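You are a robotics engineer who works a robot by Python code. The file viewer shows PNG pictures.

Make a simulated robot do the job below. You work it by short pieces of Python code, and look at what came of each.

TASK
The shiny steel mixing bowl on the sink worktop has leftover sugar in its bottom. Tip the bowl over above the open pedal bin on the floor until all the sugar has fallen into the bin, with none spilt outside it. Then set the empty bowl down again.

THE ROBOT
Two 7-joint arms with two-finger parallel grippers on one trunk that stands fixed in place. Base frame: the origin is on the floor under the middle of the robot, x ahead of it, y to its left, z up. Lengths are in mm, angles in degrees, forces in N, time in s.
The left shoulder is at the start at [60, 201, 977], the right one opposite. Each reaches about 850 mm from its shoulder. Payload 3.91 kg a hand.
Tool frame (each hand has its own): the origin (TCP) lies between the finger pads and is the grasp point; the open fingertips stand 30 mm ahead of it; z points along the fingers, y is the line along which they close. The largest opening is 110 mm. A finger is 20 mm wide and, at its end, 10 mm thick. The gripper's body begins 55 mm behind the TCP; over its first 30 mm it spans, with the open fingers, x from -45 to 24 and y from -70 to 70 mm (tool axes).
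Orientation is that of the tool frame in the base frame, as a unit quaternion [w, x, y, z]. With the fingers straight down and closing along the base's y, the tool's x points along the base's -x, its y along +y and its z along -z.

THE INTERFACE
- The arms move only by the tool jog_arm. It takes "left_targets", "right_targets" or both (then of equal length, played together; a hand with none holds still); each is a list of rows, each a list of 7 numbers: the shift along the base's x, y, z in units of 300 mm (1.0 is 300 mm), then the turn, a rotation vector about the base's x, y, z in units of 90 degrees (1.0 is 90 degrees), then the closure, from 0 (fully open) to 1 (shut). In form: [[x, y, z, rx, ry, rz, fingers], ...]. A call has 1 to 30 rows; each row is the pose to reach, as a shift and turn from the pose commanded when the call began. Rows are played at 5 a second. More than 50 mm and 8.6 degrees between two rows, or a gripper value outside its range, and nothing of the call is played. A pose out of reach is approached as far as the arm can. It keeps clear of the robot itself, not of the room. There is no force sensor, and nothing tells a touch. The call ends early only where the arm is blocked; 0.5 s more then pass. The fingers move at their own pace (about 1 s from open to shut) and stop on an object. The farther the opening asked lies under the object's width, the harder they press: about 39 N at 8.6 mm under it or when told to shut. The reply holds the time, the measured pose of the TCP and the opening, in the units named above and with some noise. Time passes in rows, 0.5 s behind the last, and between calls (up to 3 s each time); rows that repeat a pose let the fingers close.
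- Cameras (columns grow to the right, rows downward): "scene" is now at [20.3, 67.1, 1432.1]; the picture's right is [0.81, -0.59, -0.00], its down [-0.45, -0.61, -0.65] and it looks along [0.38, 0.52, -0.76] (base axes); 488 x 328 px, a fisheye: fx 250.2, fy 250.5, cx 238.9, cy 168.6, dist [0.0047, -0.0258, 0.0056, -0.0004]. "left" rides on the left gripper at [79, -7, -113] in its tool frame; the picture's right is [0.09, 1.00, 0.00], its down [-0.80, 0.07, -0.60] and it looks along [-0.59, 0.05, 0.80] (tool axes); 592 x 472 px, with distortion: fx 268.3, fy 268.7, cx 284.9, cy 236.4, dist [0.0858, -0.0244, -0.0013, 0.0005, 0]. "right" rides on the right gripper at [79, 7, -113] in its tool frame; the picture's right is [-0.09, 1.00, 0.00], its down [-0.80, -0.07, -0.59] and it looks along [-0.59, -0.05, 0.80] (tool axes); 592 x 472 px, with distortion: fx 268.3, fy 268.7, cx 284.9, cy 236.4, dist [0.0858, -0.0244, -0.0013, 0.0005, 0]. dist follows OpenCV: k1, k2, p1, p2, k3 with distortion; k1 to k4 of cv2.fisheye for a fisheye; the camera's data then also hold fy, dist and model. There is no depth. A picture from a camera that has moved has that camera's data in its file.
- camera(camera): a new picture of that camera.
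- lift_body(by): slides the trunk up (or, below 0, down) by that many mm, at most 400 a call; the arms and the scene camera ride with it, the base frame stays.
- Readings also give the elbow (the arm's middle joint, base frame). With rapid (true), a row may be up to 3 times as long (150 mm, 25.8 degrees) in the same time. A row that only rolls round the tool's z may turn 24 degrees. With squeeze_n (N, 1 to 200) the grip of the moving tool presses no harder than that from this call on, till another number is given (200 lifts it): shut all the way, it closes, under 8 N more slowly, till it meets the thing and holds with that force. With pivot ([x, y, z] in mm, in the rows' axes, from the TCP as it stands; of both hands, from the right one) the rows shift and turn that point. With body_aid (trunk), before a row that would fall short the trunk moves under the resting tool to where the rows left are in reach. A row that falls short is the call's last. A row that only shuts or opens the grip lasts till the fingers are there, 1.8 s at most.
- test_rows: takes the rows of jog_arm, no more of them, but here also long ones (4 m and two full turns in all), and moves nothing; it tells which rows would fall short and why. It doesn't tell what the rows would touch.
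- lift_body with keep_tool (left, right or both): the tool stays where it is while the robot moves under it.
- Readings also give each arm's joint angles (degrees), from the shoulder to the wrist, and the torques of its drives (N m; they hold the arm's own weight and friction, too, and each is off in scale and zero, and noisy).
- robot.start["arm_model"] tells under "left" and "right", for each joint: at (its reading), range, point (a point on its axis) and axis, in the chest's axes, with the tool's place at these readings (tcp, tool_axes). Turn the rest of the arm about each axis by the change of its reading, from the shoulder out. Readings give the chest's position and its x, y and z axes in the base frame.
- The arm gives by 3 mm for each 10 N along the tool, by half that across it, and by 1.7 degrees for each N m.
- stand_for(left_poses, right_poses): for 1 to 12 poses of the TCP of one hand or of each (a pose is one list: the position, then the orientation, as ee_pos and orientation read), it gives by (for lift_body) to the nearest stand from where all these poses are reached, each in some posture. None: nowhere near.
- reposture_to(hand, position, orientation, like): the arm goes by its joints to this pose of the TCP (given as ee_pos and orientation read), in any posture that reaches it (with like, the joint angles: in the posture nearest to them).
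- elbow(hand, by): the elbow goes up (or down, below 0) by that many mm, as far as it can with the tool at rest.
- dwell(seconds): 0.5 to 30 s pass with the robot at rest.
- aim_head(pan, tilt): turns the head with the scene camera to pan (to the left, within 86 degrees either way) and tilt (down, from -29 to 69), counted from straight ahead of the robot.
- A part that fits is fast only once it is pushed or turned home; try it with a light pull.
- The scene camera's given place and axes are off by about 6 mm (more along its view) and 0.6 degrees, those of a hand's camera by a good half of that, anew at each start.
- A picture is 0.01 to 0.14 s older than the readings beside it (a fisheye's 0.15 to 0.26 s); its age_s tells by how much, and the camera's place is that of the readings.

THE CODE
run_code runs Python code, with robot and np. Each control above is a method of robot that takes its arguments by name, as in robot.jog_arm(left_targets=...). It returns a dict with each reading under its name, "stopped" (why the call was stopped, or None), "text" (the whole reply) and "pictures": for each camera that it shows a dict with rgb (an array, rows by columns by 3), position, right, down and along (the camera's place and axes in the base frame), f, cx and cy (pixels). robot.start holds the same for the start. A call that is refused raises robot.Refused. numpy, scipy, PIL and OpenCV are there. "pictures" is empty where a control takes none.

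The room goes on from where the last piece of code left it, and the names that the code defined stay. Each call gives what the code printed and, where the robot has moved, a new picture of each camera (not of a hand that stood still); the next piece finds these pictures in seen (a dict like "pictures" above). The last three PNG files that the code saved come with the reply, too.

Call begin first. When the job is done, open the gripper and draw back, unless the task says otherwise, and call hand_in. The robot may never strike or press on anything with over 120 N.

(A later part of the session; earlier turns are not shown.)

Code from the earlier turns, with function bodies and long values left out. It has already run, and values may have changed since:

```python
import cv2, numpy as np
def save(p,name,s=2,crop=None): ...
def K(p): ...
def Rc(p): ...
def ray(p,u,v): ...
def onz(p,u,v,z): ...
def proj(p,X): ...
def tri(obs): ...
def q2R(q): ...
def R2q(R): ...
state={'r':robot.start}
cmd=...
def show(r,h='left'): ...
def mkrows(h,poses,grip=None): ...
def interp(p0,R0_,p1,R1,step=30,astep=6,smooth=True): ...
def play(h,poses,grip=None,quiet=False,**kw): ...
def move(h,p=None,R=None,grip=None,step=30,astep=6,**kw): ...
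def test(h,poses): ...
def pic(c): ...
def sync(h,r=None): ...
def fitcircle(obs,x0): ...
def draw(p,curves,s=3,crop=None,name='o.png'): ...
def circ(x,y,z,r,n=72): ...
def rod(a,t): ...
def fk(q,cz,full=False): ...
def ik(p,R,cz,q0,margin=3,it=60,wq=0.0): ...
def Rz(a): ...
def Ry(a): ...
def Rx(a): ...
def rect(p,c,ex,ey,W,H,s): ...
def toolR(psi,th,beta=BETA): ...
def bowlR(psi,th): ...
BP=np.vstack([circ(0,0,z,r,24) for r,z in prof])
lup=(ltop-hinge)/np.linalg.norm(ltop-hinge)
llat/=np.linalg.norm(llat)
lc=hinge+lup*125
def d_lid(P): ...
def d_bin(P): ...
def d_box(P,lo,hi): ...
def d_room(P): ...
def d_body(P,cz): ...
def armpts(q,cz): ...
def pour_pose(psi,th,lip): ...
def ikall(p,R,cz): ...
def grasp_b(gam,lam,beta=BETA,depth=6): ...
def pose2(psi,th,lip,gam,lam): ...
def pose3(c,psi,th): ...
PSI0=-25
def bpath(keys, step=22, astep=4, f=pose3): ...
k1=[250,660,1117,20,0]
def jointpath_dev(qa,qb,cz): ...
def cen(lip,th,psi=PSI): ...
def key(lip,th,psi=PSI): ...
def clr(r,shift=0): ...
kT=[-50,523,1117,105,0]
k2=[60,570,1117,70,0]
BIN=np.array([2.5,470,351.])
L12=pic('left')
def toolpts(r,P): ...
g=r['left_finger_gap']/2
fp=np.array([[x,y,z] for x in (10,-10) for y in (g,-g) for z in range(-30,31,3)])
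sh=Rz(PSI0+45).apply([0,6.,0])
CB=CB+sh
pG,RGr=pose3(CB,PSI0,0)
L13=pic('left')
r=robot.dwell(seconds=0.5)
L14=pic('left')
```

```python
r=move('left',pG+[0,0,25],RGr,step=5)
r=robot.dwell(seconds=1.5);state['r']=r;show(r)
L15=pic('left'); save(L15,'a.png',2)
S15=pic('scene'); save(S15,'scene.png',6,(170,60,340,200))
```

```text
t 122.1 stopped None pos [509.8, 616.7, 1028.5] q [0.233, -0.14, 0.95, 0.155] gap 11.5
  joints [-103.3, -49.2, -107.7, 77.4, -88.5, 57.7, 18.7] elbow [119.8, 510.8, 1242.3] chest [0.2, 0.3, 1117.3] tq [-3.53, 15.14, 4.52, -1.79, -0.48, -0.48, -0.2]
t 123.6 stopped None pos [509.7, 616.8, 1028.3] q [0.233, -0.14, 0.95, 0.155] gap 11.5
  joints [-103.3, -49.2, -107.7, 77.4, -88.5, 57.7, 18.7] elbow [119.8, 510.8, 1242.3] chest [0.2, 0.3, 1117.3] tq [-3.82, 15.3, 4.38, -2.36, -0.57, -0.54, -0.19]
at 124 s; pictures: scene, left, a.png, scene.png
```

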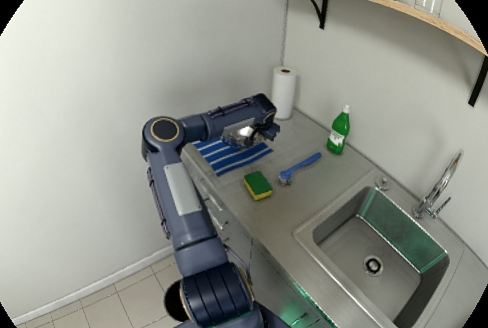

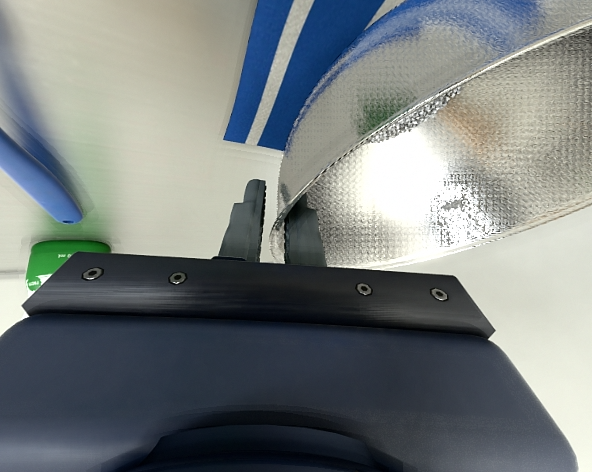

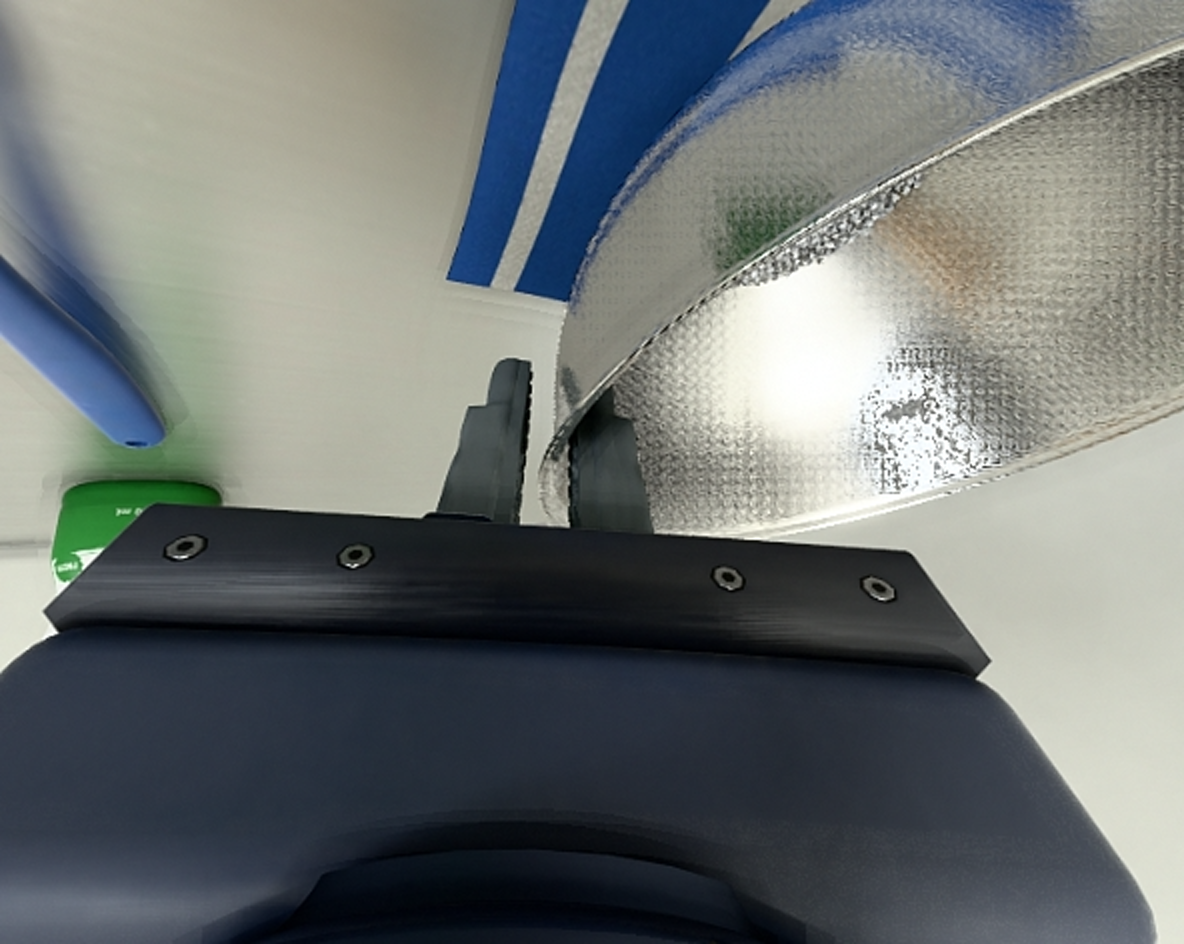

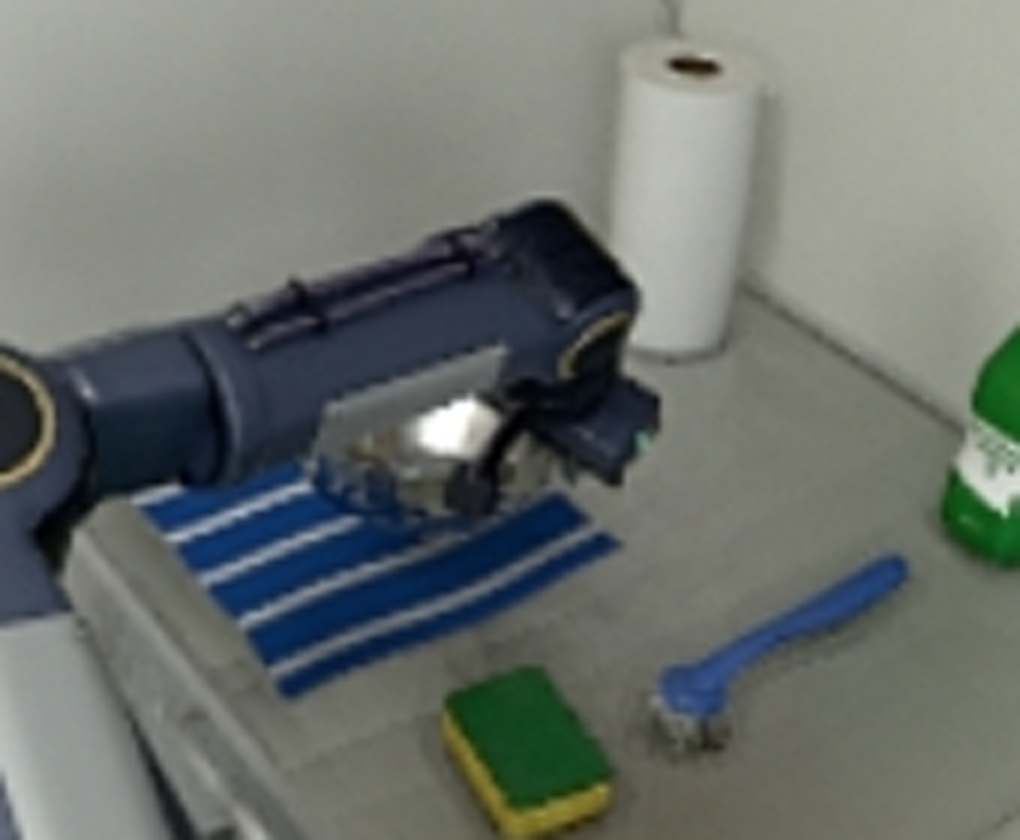

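```python
k0=[*(CB+[0,0,110]),PSI0,0]
r=move('left',*pose3(k0[:3],k0[3],k0[4]),step=15)
t=test('left',[pose3(k[:3],k[3],k[4]) for k in (k1,k2,kT)])
if 'every row' in t['text']:
    for a,b in ((k0,k1),(k1,k2),(k2,kT)):
        r=play('left',bpath([a,b],22,4))
        if r['left_finger_gap']<9 or np.linalg.norm(np.array(r['left_ee_pos'])-cmd['left'][0])>8: break
L16=pic('left'); save(L16,'a.png',2)
r=robot.aim_head(pan=85,tilt=55); state['r']=r; print(clr(r),clr(r,440))
```

```text
t 125.7 stopped None pos [509.5, 616.2, 1113.5] q [0.233, -0.14, 0.95, 0.155] gap 11.5
  joints [-105.1, -43.2, -102.7, 71.0, -81.1, 66.0, 11.9] elbow [120.1, 494.8, 1274.5] chest [0.1, 0.3, 1117.3] tq [-3.73, 14.98, 4.33, -2.78, -0.51, -0.52, -0.22]
every row is in reach
t 129.6 stopped None pos [339.0, 618.4, 1112.3] q [0.156, -0.491, 0.824, 0.235] gap 11.5
  joints [-81.5, -24.0, -102.0, 93.9, -76.9, 69.2, 57.9] elbow [38.3, 434.9, 1361.4] chest [-0.2, 0.1, 1117.3] tq [-1.44, 11.43, 3.42, -4.25, -0.66, -0.01, -0.07]
t 133.9 stopped None pos [146.6, 611.6, 1112.1] q [-0.043, 0.794, -0.539, -0.277] gap 11.4
  joints [-41.3, -1.3, -97.0, 102.0, -50.8, 64.4, 77.7] elbow [53.3, 321.5, 1435.0] chest [0.3, 0.7, 1117.9] tq [-0.83, 4.29, 0.2, -5.49, -0.61, 0.18, -0.17]
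t 137.8 stopped None pos [-1.4, 608.3, 1111.7] q [0.044, 0.919, -0.274, -0.281] gap 11.4
  joints [-38.8, -2.0, -118.3, 97.5, -41.5, 68.8, 84.0] elbow [48.8, 324.5, 1433.1] chest [-0.1, 0.7, 1116.2] tq [0.12, 7.01, -0.56, -5.2, -0.58, 0.43, -0.12]
(240, 347) (101, 184)
at 139 s; pictures: scene, left, a.png
```

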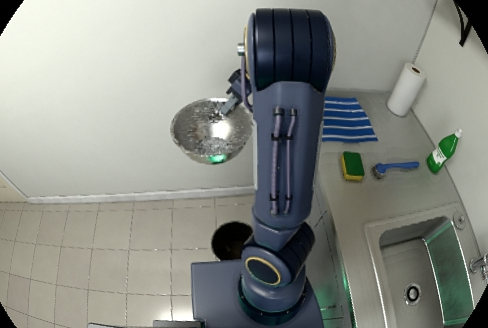

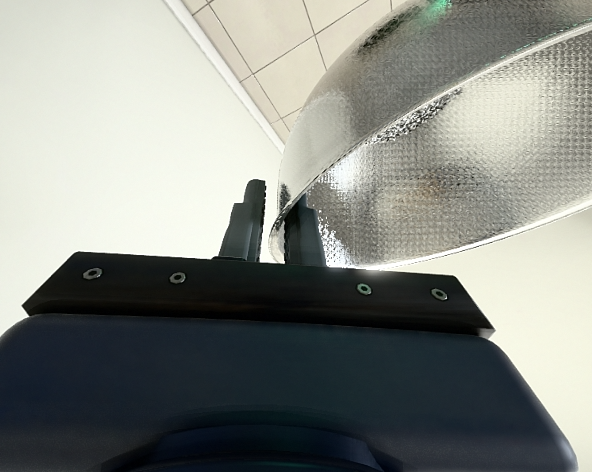

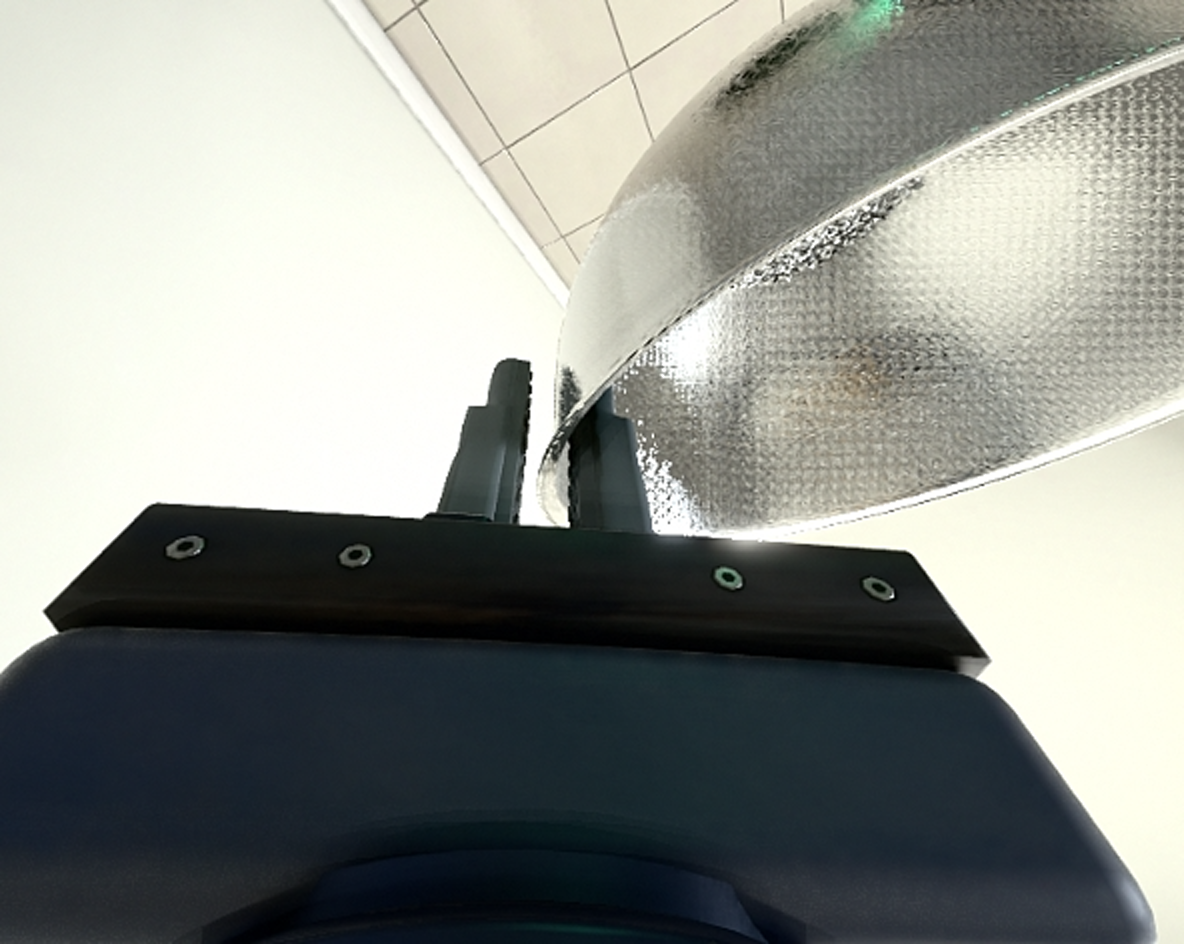

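```python
r=robot.lift_body(by=-250); state['r']=r; show(r)
r=robot.lift_body(by=-110); state['r']=r; show(r); print(r['right_ee_pos'])
r=robot.aim_head(pan=85,tilt=66); state['r']=r
S17=pic('scene')
cb=np.array(r['left_ee_pos'])-(pose3([0,0,0],105,0)[0])
a=np.linspace(0,2*np.pi,60);lidc=lc+122*(np.cos(a)[:,None]*lup+np.sin(a)[:,None]*llat)
draw(S17,[circ(*cb,103),circ(*BIN,122),lidc],5,(140,60,380,290),'a.png')
```

```text
t 142.7 stopped None pos [-2.2, 608.4, 863.7] q [0.044, 0.919, -0.275, -0.278] gap 11.4
  joints [-38.7, -2.0, -118.3, 97.5, -41.2, 68.8, 83.7] elbow [52.4, 322.7, 1182.5] chest [0.3, -0.5, 868.0] tq [-0.11, 6.4, 0.13, -5.02, -0.7, 0.23, -0.12]
t 144.5 stopped None pos [-3.0, 607.2, 753.2] q [0.044, 0.919, -0.275, -0.278] gap 11.4
  joints [-39.4, -1.7, -119.3, 97.6, -40.9, 68.6, 83.5] elbow [54.4, 325.0, 1073.3] chest [-0.4, -0.7, 757.7] tq [-0.44, 5.83, -0.58, -5.51, -0.71, 0.3, -0.12]
[-24.1, -623.1, 841.1]
at 146 s; pictures: scene, right, left, a.png
```

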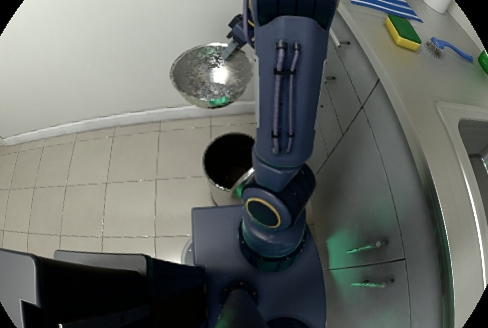

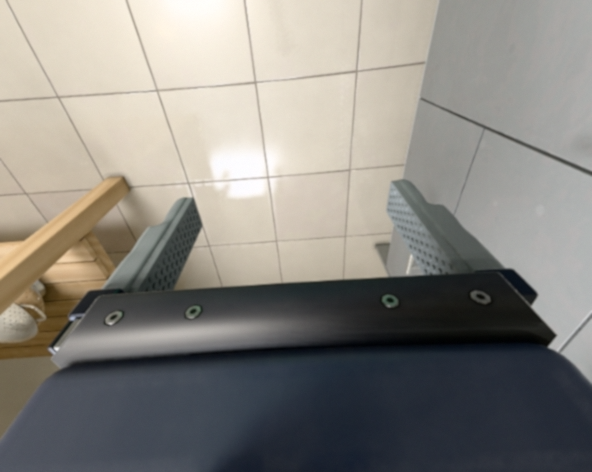

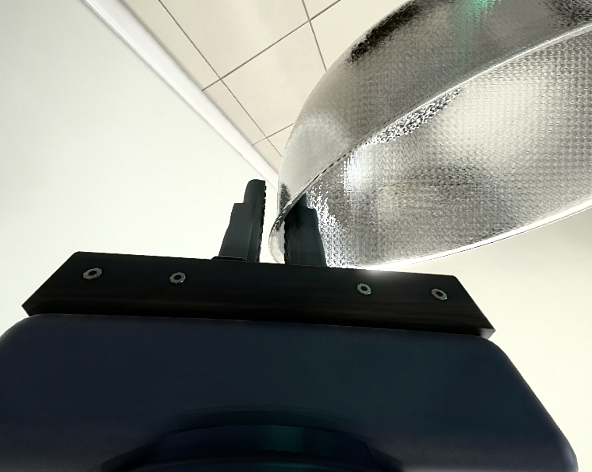

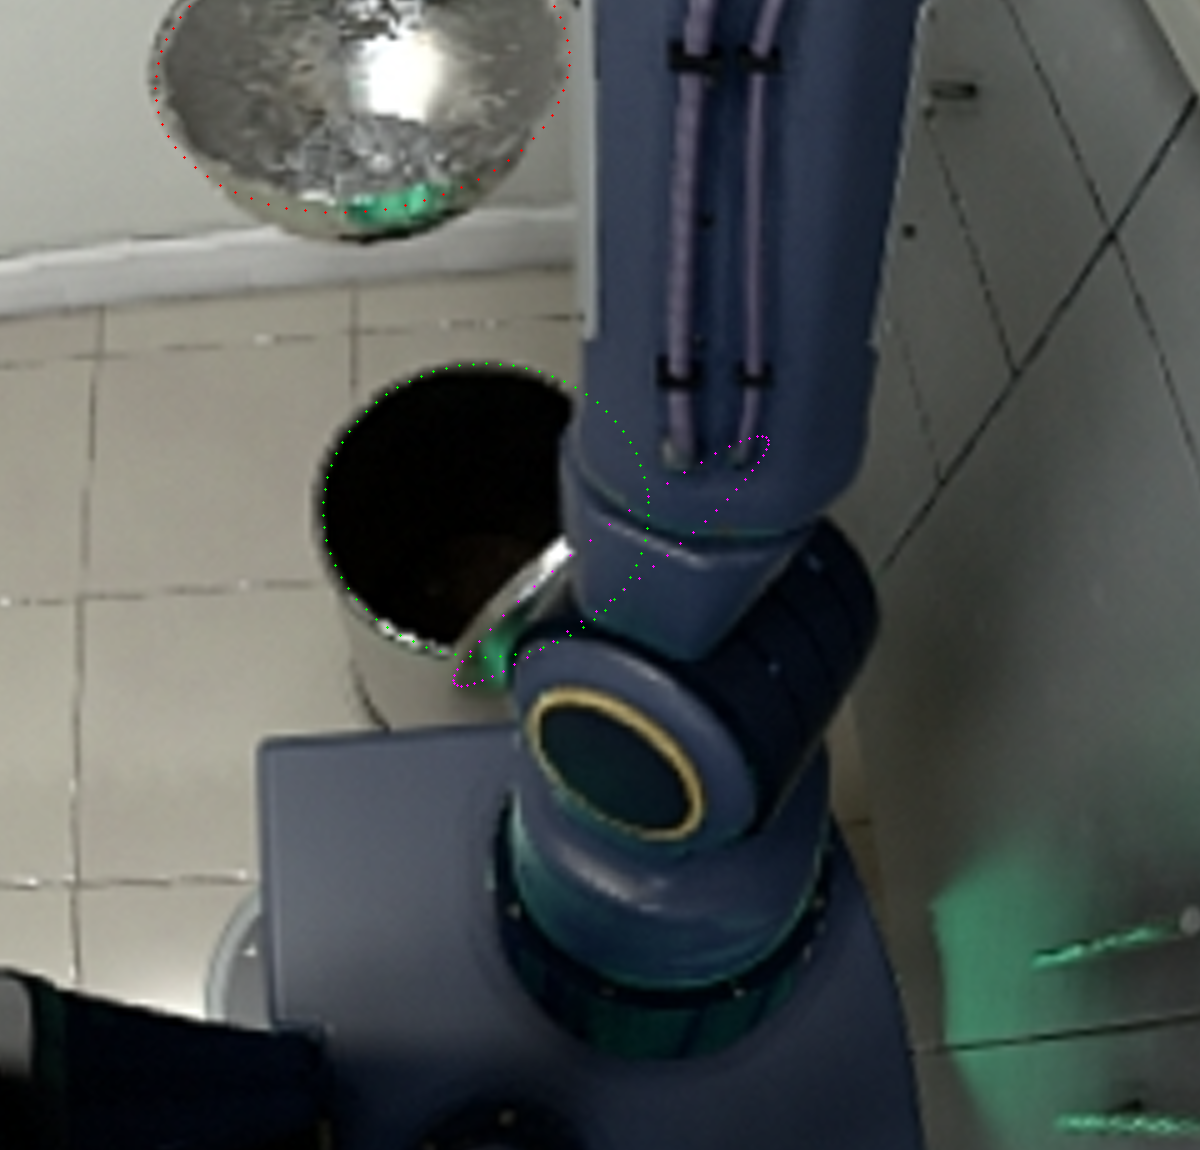

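```python
r=robot.lift_body(by=-80); state['r']=r; show(r); sync('left'); sync('right')
cz=r['chest position'][2]
BIN=np.array([0.,471,351])
LIP=BIN+[0,0,62]+18*np.array([-.54,.84,0])+[6,2,0]; print(LIP)
cb=np.array(r['left_ee_pos'])-(pose3([0,0,0],105,0)[0]);print(cb)
keysP=[[*cb,105,0],key(LIP+[-45,25,100],30),key(LIP+[-20,10,25],55),key(LIP,75)]+[key(LIP,t) for t in (90,105,120,135,145)]
for k in keysP:
    print(np.round(k),int(d_room(np.array(k[:3])+bowlR(k[3],k[4]).apply(BP)).min()))
t=test('left',[pose3(k[:3],k[3],k[4]) for k in keysP])
r=play('left',bpath(keysP[:2],15,3)); print(clr(r))
def look(k,tag=''):
    S=pic('scene');L=pic('left')
    c=np.array(k[:3]);Rb=bowlR(k[3],k[4]);rim=c+Rb.apply(circ(0,0,0,103))
    draw(S,[rim,circ(*BIN,122)],6,(140,80,320,230),'s%s.png'%tag)
    save(L,'l%s.png'%tag,3,(250,0,592,400)); return S,L
_=look(keysP[1])
```

```text
t 147.2 stopped None pos [-3.9, 607.9, 672.2] q [0.043, 0.919, -0.275, -0.278] gap 11.4
  joints [-40.2, -1.7, -120.0, 97.5, -40.9, 68.5, 83.5] elbow [51.8, 324.2, 991.2] chest [0.4, -0.1, 677.1] tq [0.24, 6.51, -0.27, -5.11, -0.73, 0.28, -0.18]
[ -3.72 488.12 413.  ]
[-52.65 523.46 678.2 ]
[-53. 523. 678. 105.   0.] 128
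[ 38. 536. 565. 105.  30.] 74
[ 34. 513. 523. 105.  55.] 53
[ 22. 495. 513. 105.  75.] 42
[ -4. 488. 516. 105.  90.] 51
[-30. 481. 513. 105. 105.] 56
[-54. 475. 502. 105. 120.] 61
[-74. 469. 486. 105. 135.] 62
[-85. 466. 472. 105. 145.] 62
every row is in reach
t 150.6 stopped None pos [81.6, 619.2, 594.9] q [-0.095, 0.96, -0.258, -0.055] gap 11.4
  joints [-36.3, -6.4, -115.6, 105.4, -21.0, 41.9, 81.5] elbow [29.7, 337.2, 986.1] chest [0.4, -0.1, 677.1] tq [0.28, 6.32, 0.51, -4.99, -0.01, -0.1, -0.07]
(69, 182)
at 151 s; pictures: scene, right, left, s.png, l.png
```

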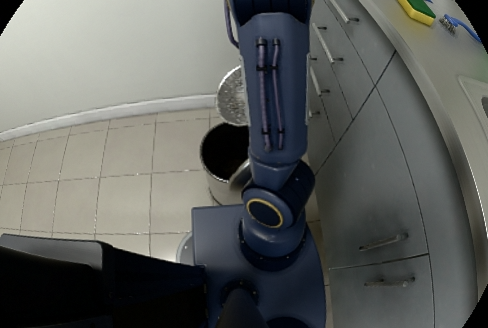

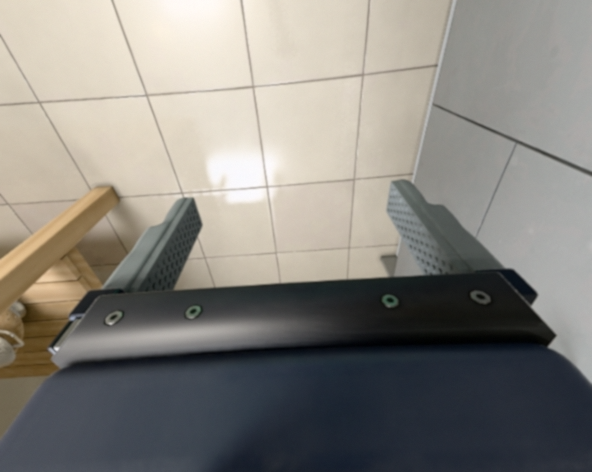

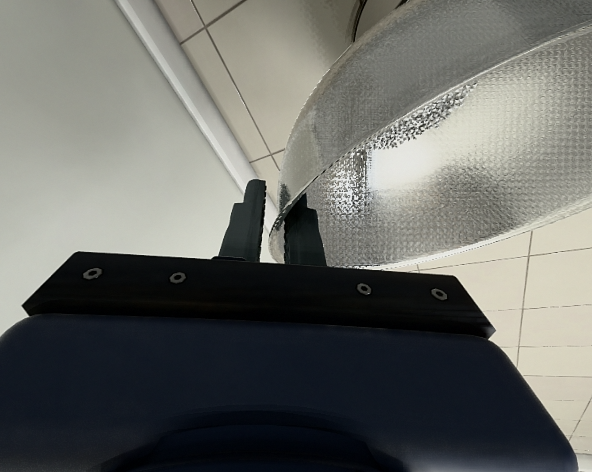

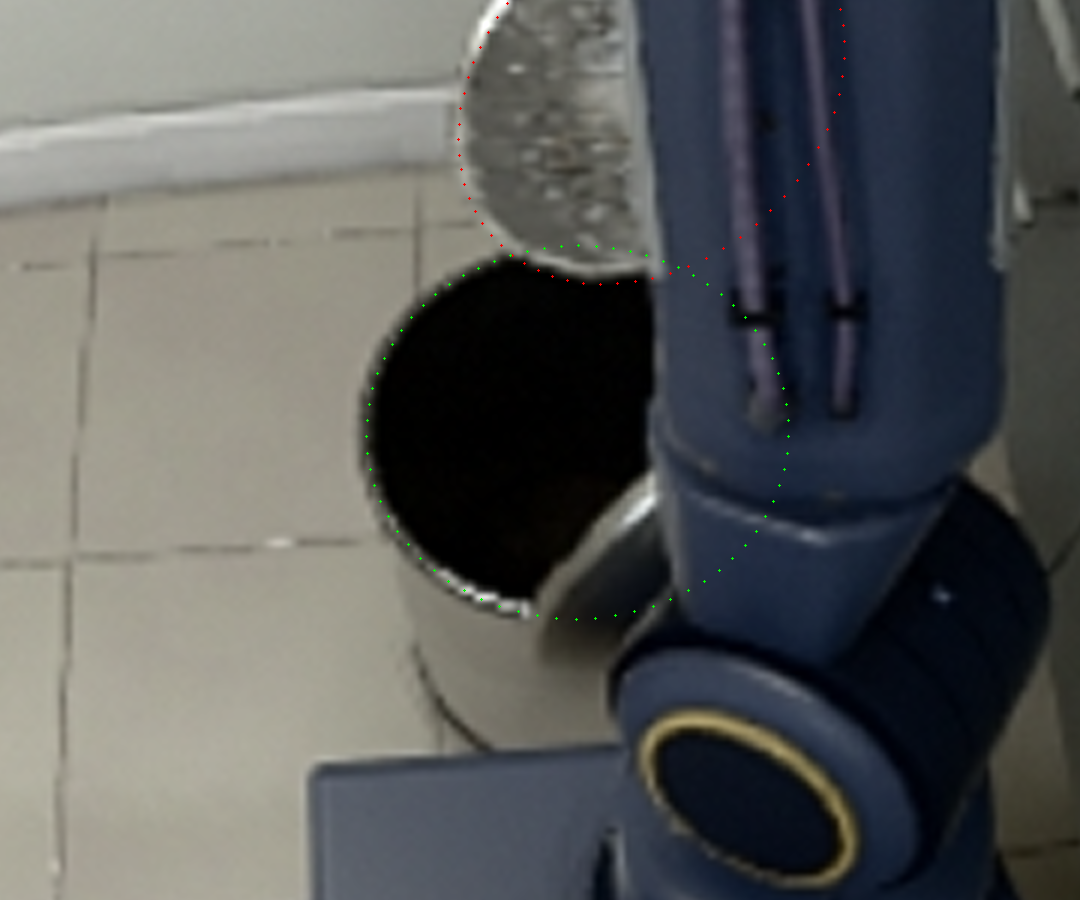

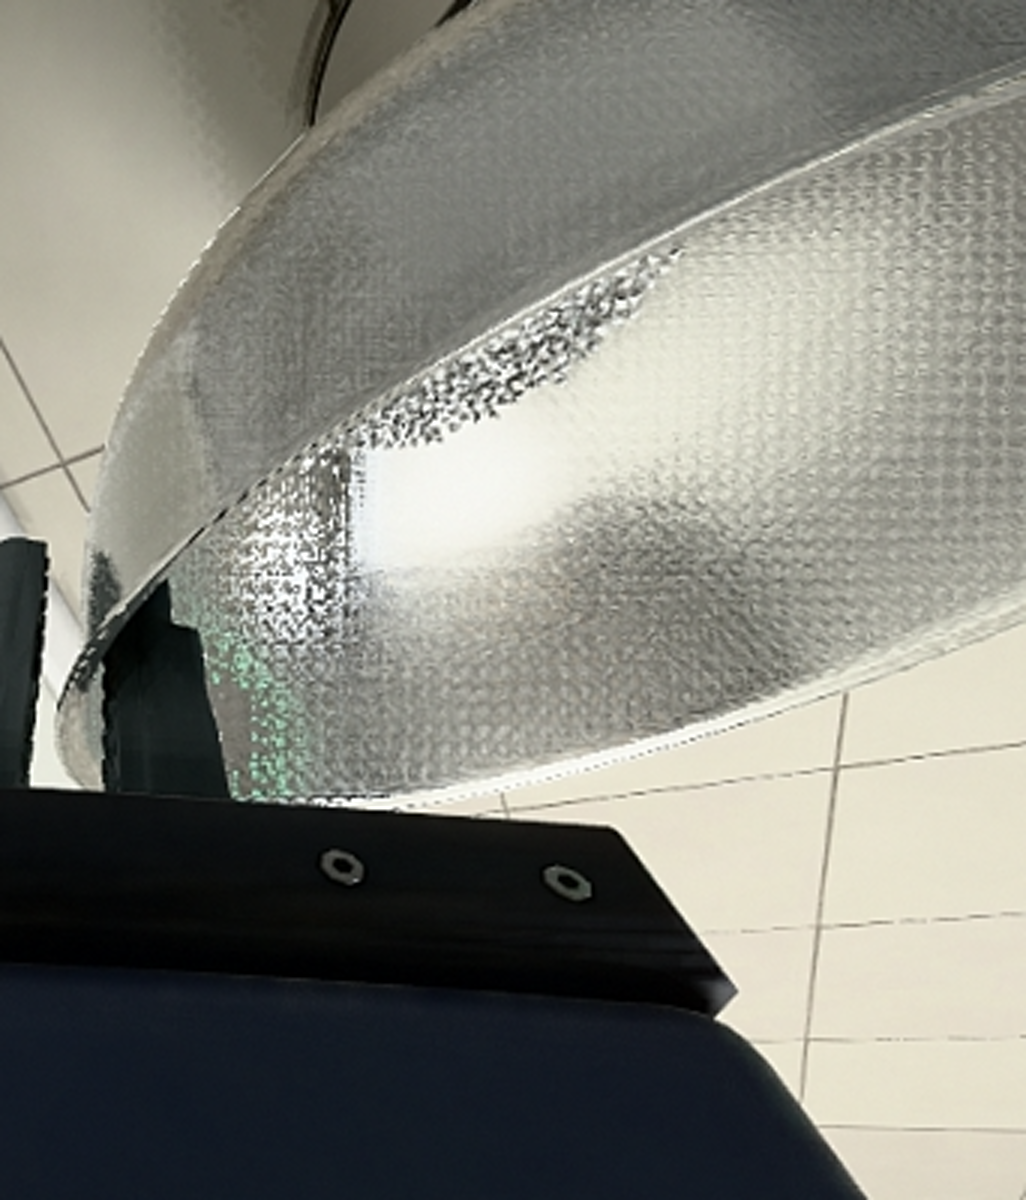

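```python
r=play('left',bpath(keysP[1:3],10,2)); print(clr(r))
r=robot.dwell(seconds=0.5)
_=look(keysP[2])
```

```text
t 154.8 stopped None pos [61.3, 591.5, 576.8] q [-0.199, 0.944, -0.229, 0.131] gap 11.3
  joints [-12.5, -5.3, -113.0, 116.7, 42.7, 34.0, 16.5] elbow [27.3, 321.7, 994.7] chest [0.3, -0.2, 677.2] tq [1.36, 4.09, 0.23, -4.45, 0.4, 0.15, -0.06]
(115, 172)
at 156 s; pictures: scene, left, s.png, l.png
```

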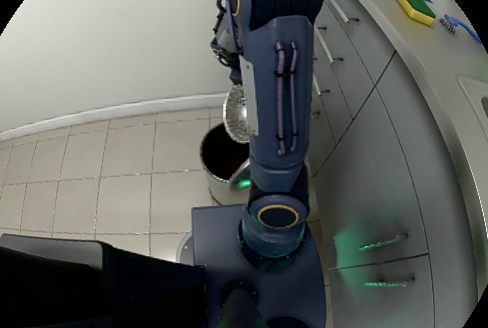

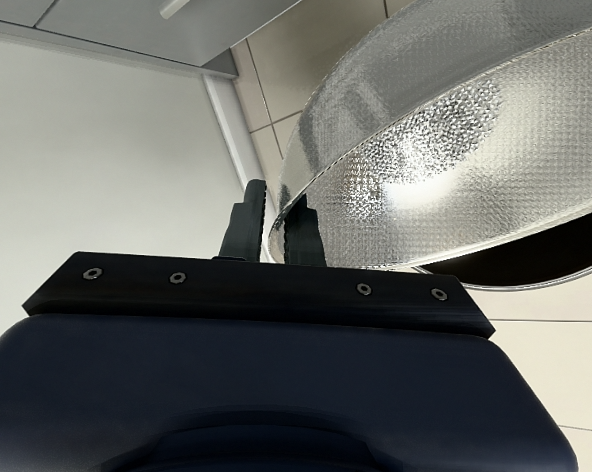

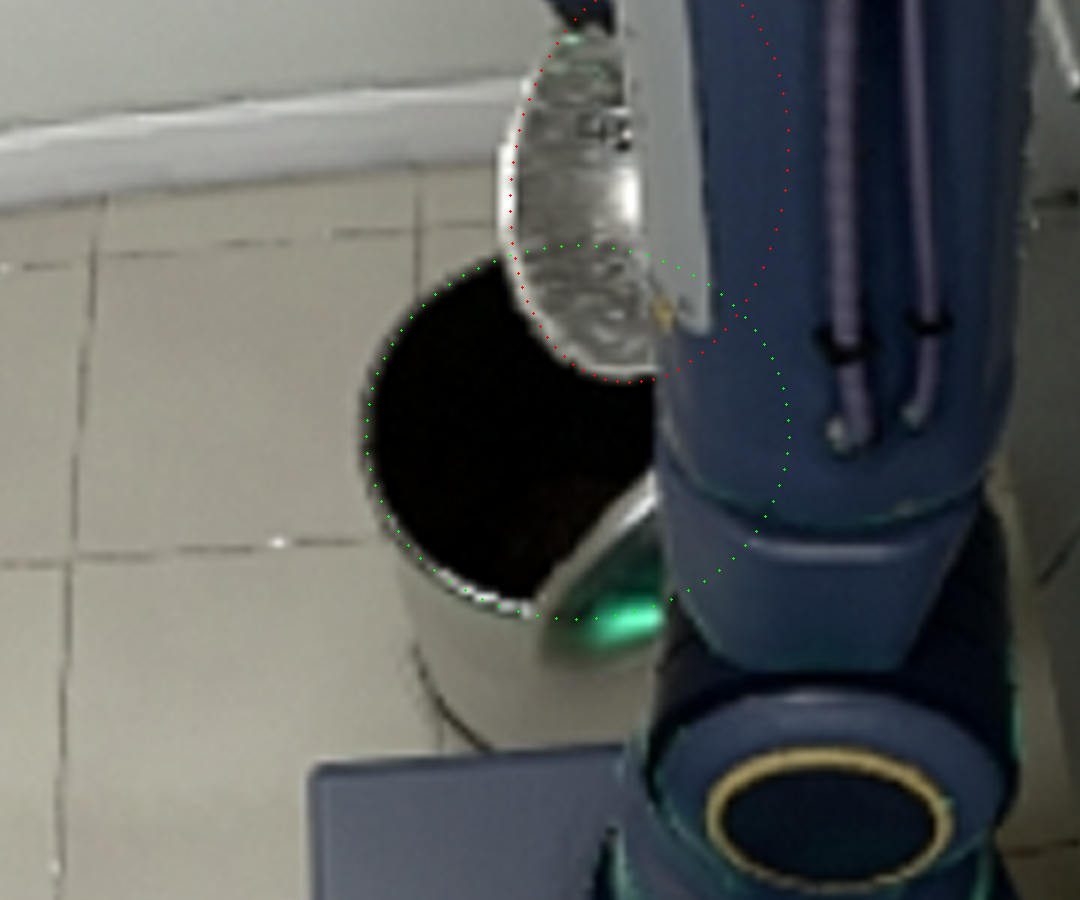

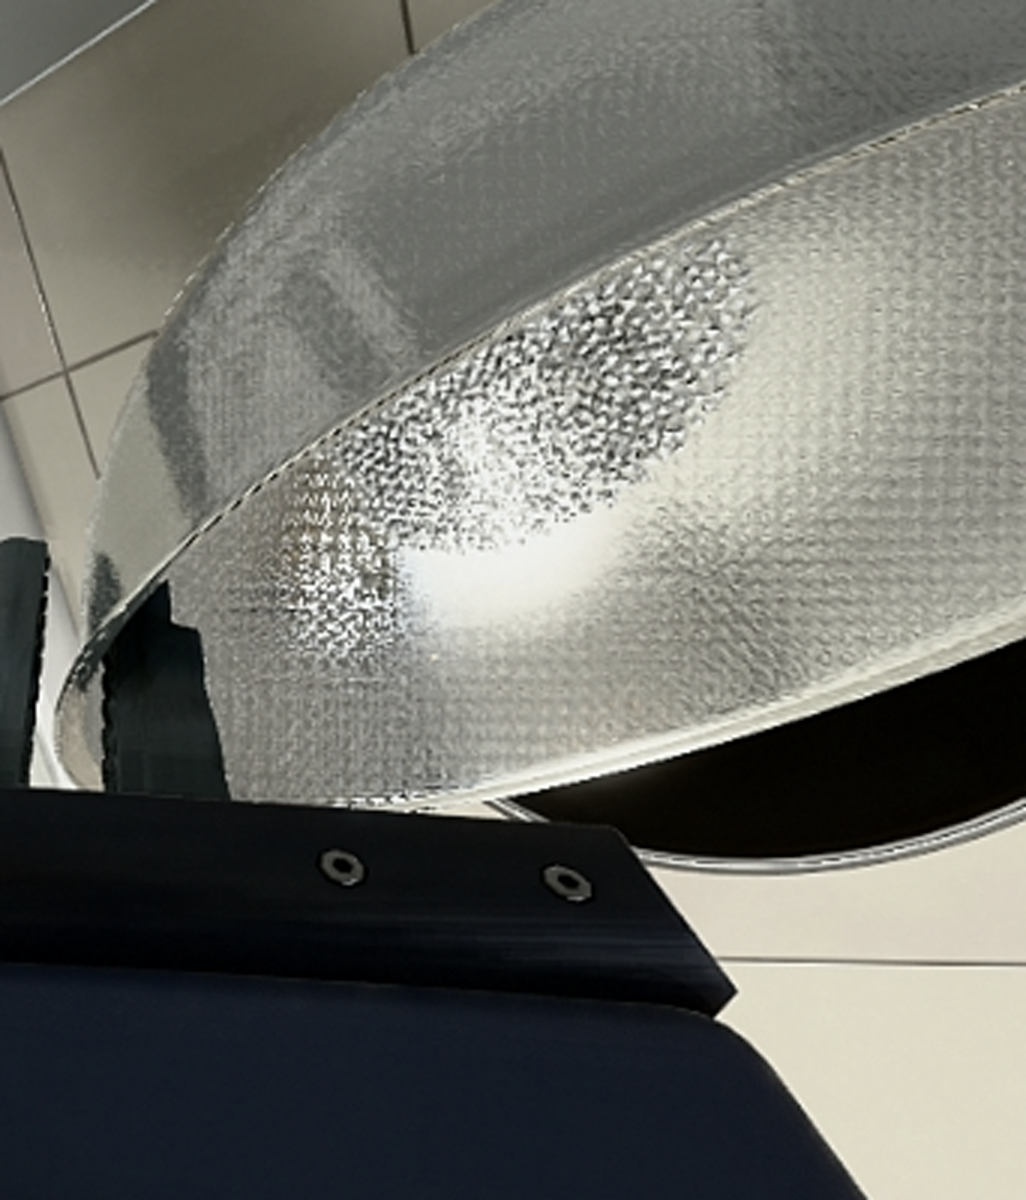

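```python
LIP=np.array([-2.,484,397])
kP=[keysP[2]]+[key(LIP,t) for t in (72,80,90,98,106,115,125,135)]
print([int(d_room(np.array(k[:3])+bowlR(k[3],k[4]).apply(BP)).min()) for k in kP])
t=test('left',[pose3(k[:3],k[3],k[4]) for k in kP[1:]])
r=play('left',bpath(kP[:3],8,1.6)); print(clr(r))
r=robot.dwell(seconds=0.5)
_=look(kP[2])
```

```text
[53, 34, 39, 45, 47, 47, 47, 47, 46]
every row is in reach
t 160.7 stopped None pos [15.2, 560.8, 565.7] q [-0.295, 0.883, -0.191, 0.311] gap 11.3
  joints [0.5, -30.4, -110.9, 119.1, 51.0, 43.1, -8.5] elbow [-111.7, 300.3, 954.5] chest [0.0, -0.3, 677.3] tq [2.04, 5.9, 1.34, -2.54, 0.54, 0.76, 0.14]
(111, 105)
at 161 s; pictures: scene, left, s.png, l.png
```

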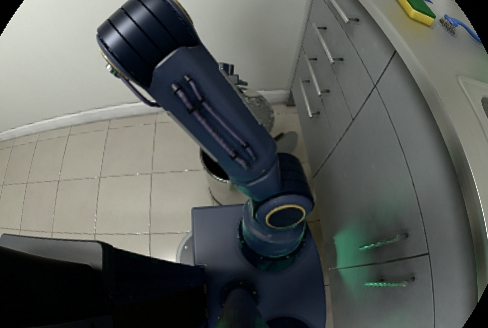

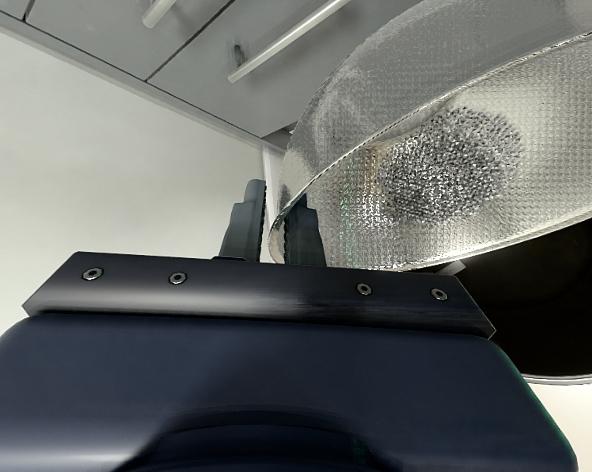

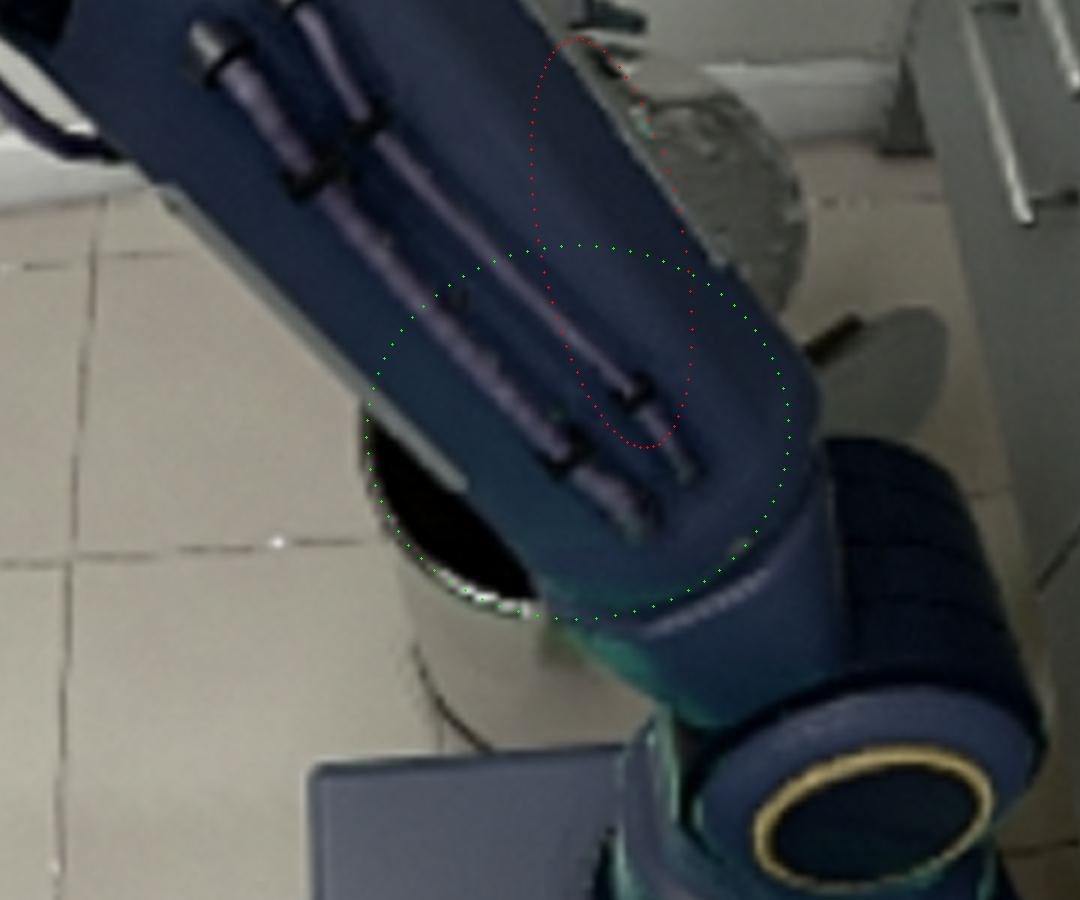

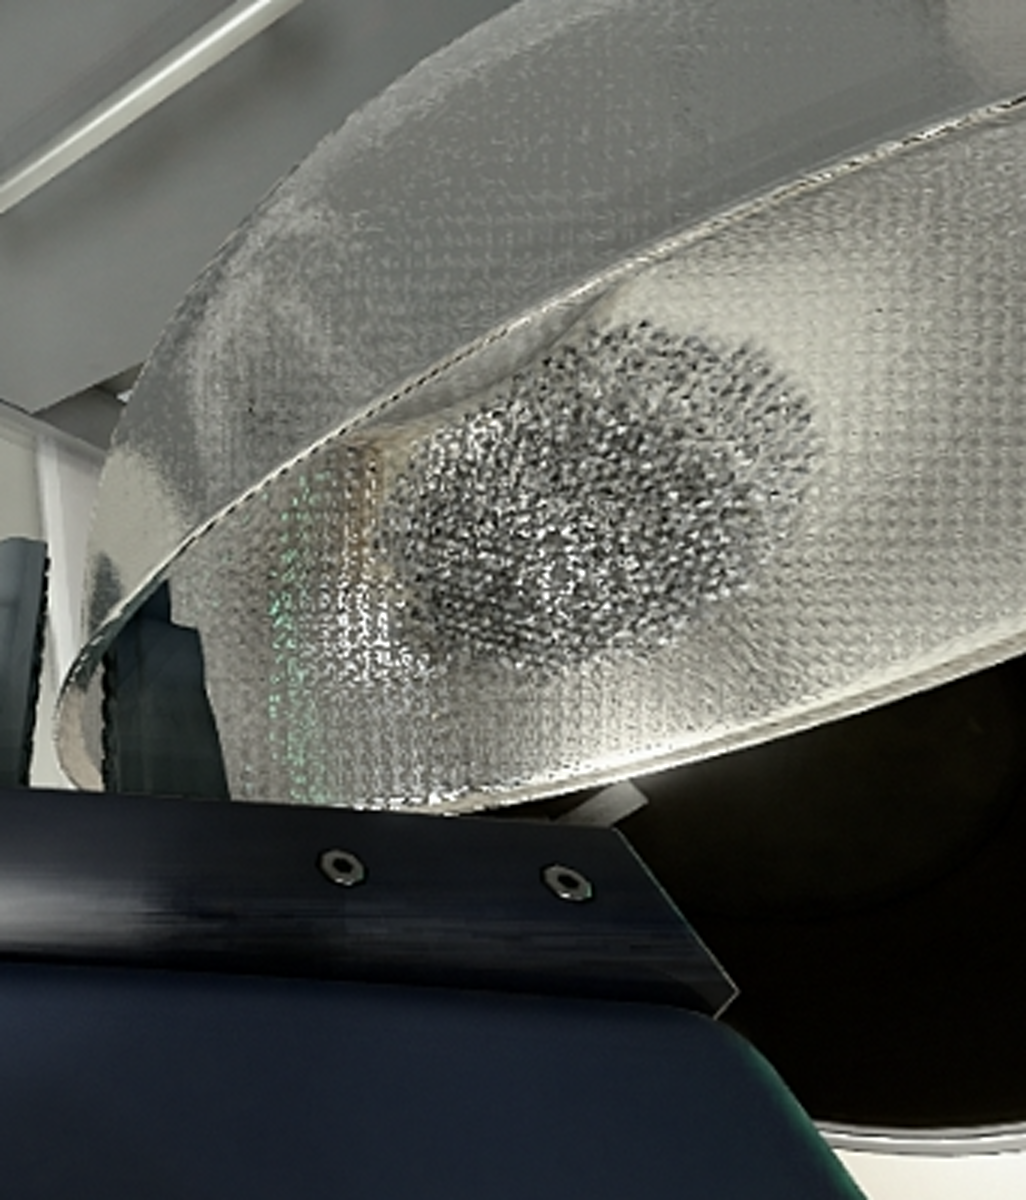

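```python
r=play('left',bpath(kP[2:5],6,1.0)); print(clr(r))
r=robot.dwell(seconds=1)
_=look(kP[4])
```

```text
t 166.9 stopped None pos [-36.6, 545.1, 569.0] q [-0.357, 0.813, -0.152, 0.435] gap 11.3
  joints [2.2, -47.5, -117.0, 111.5, 45.7, 58.6, -11.1] elbow [-186.5, 270.0, 894.7] chest [-0.4, -0.5, 677.3] tq [4.02, 8.92, 2.43, -1.12, 0.67, 1.0, 0.08]
(106, 78)
at 168 s; pictures: scene, left, s.png, l.png
```

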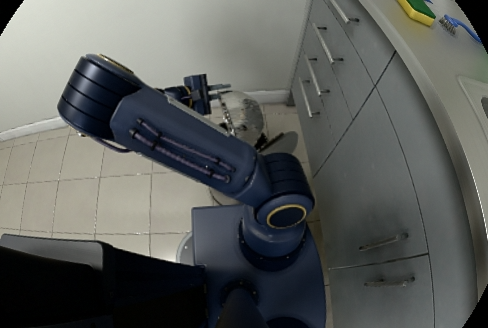

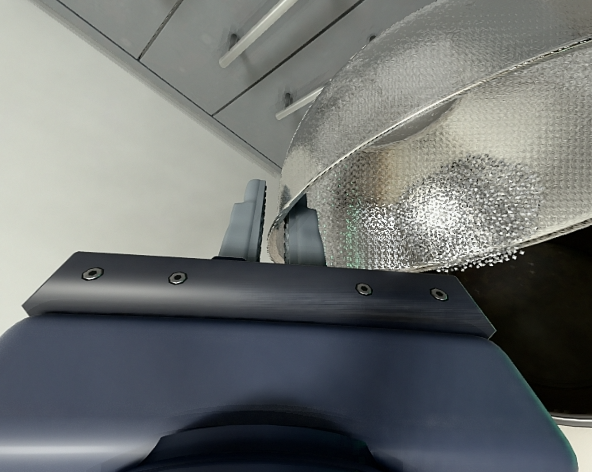

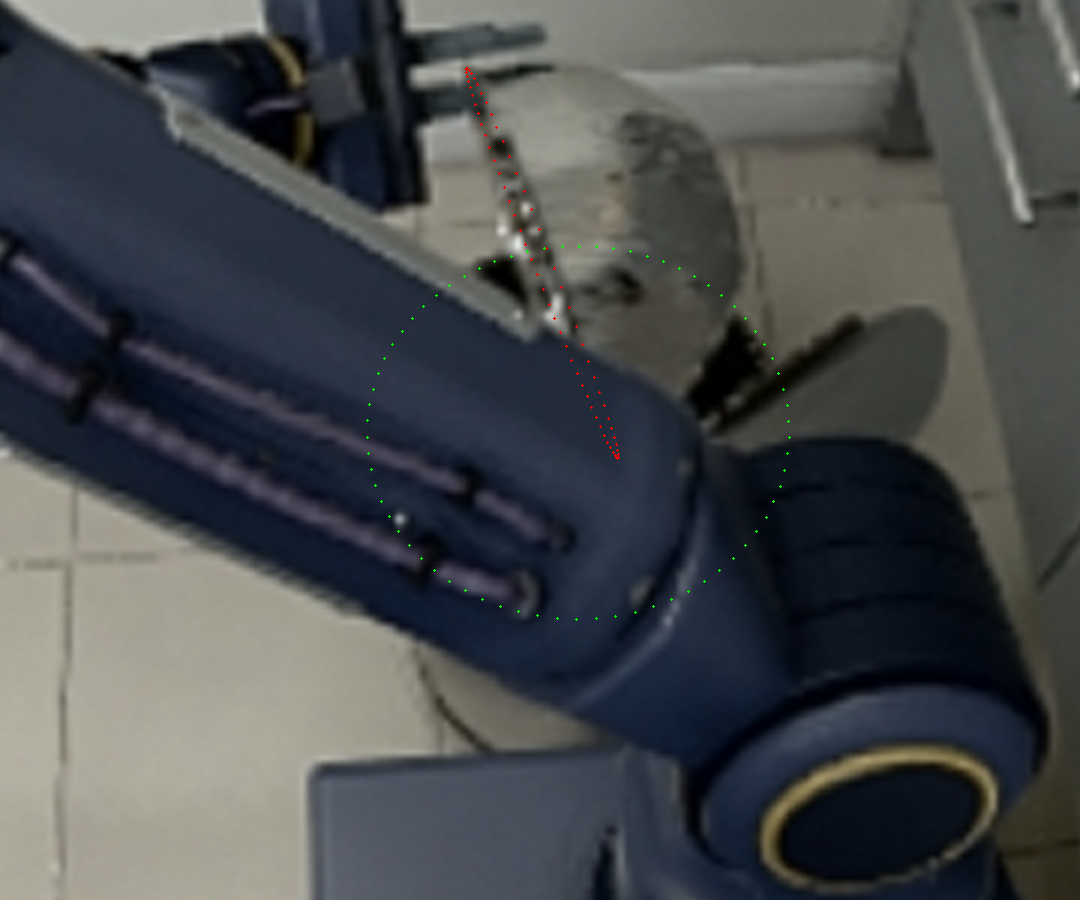

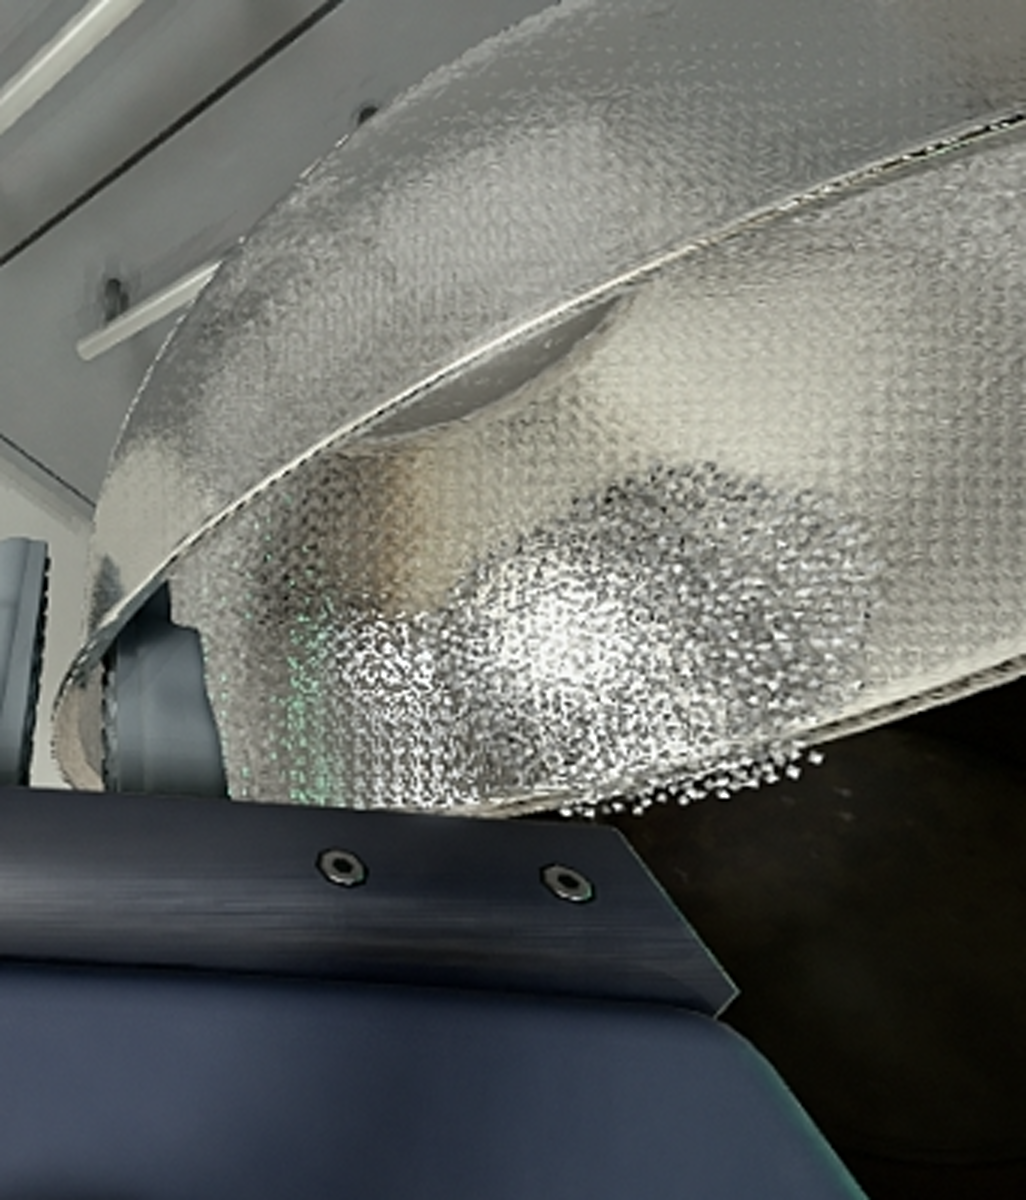

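```python
r=play('left',bpath(kP[4:7],6,0.9)); print(clr(r))
r=robot.dwell(seconds=1.5)
_=look(kP[6])
```

```text
t 174.4 stopped None pos [-84.2, 532.3, 555.9] q [-0.405, 0.728, -0.119, 0.54] gap 11.4
  joints [0.4, -62.8, -121.8, 100.9, 41.8, 73.6, -10.3] elbow [-242.3, 252.3, 824.1] chest [-0.5, -0.6, 677.5] tq [5.24, 11.12, 2.8, 0.01, 0.8, 1.06, 0.08]
(96, 63)
at 176 s; pictures: scene, left, s.png, l.png
```

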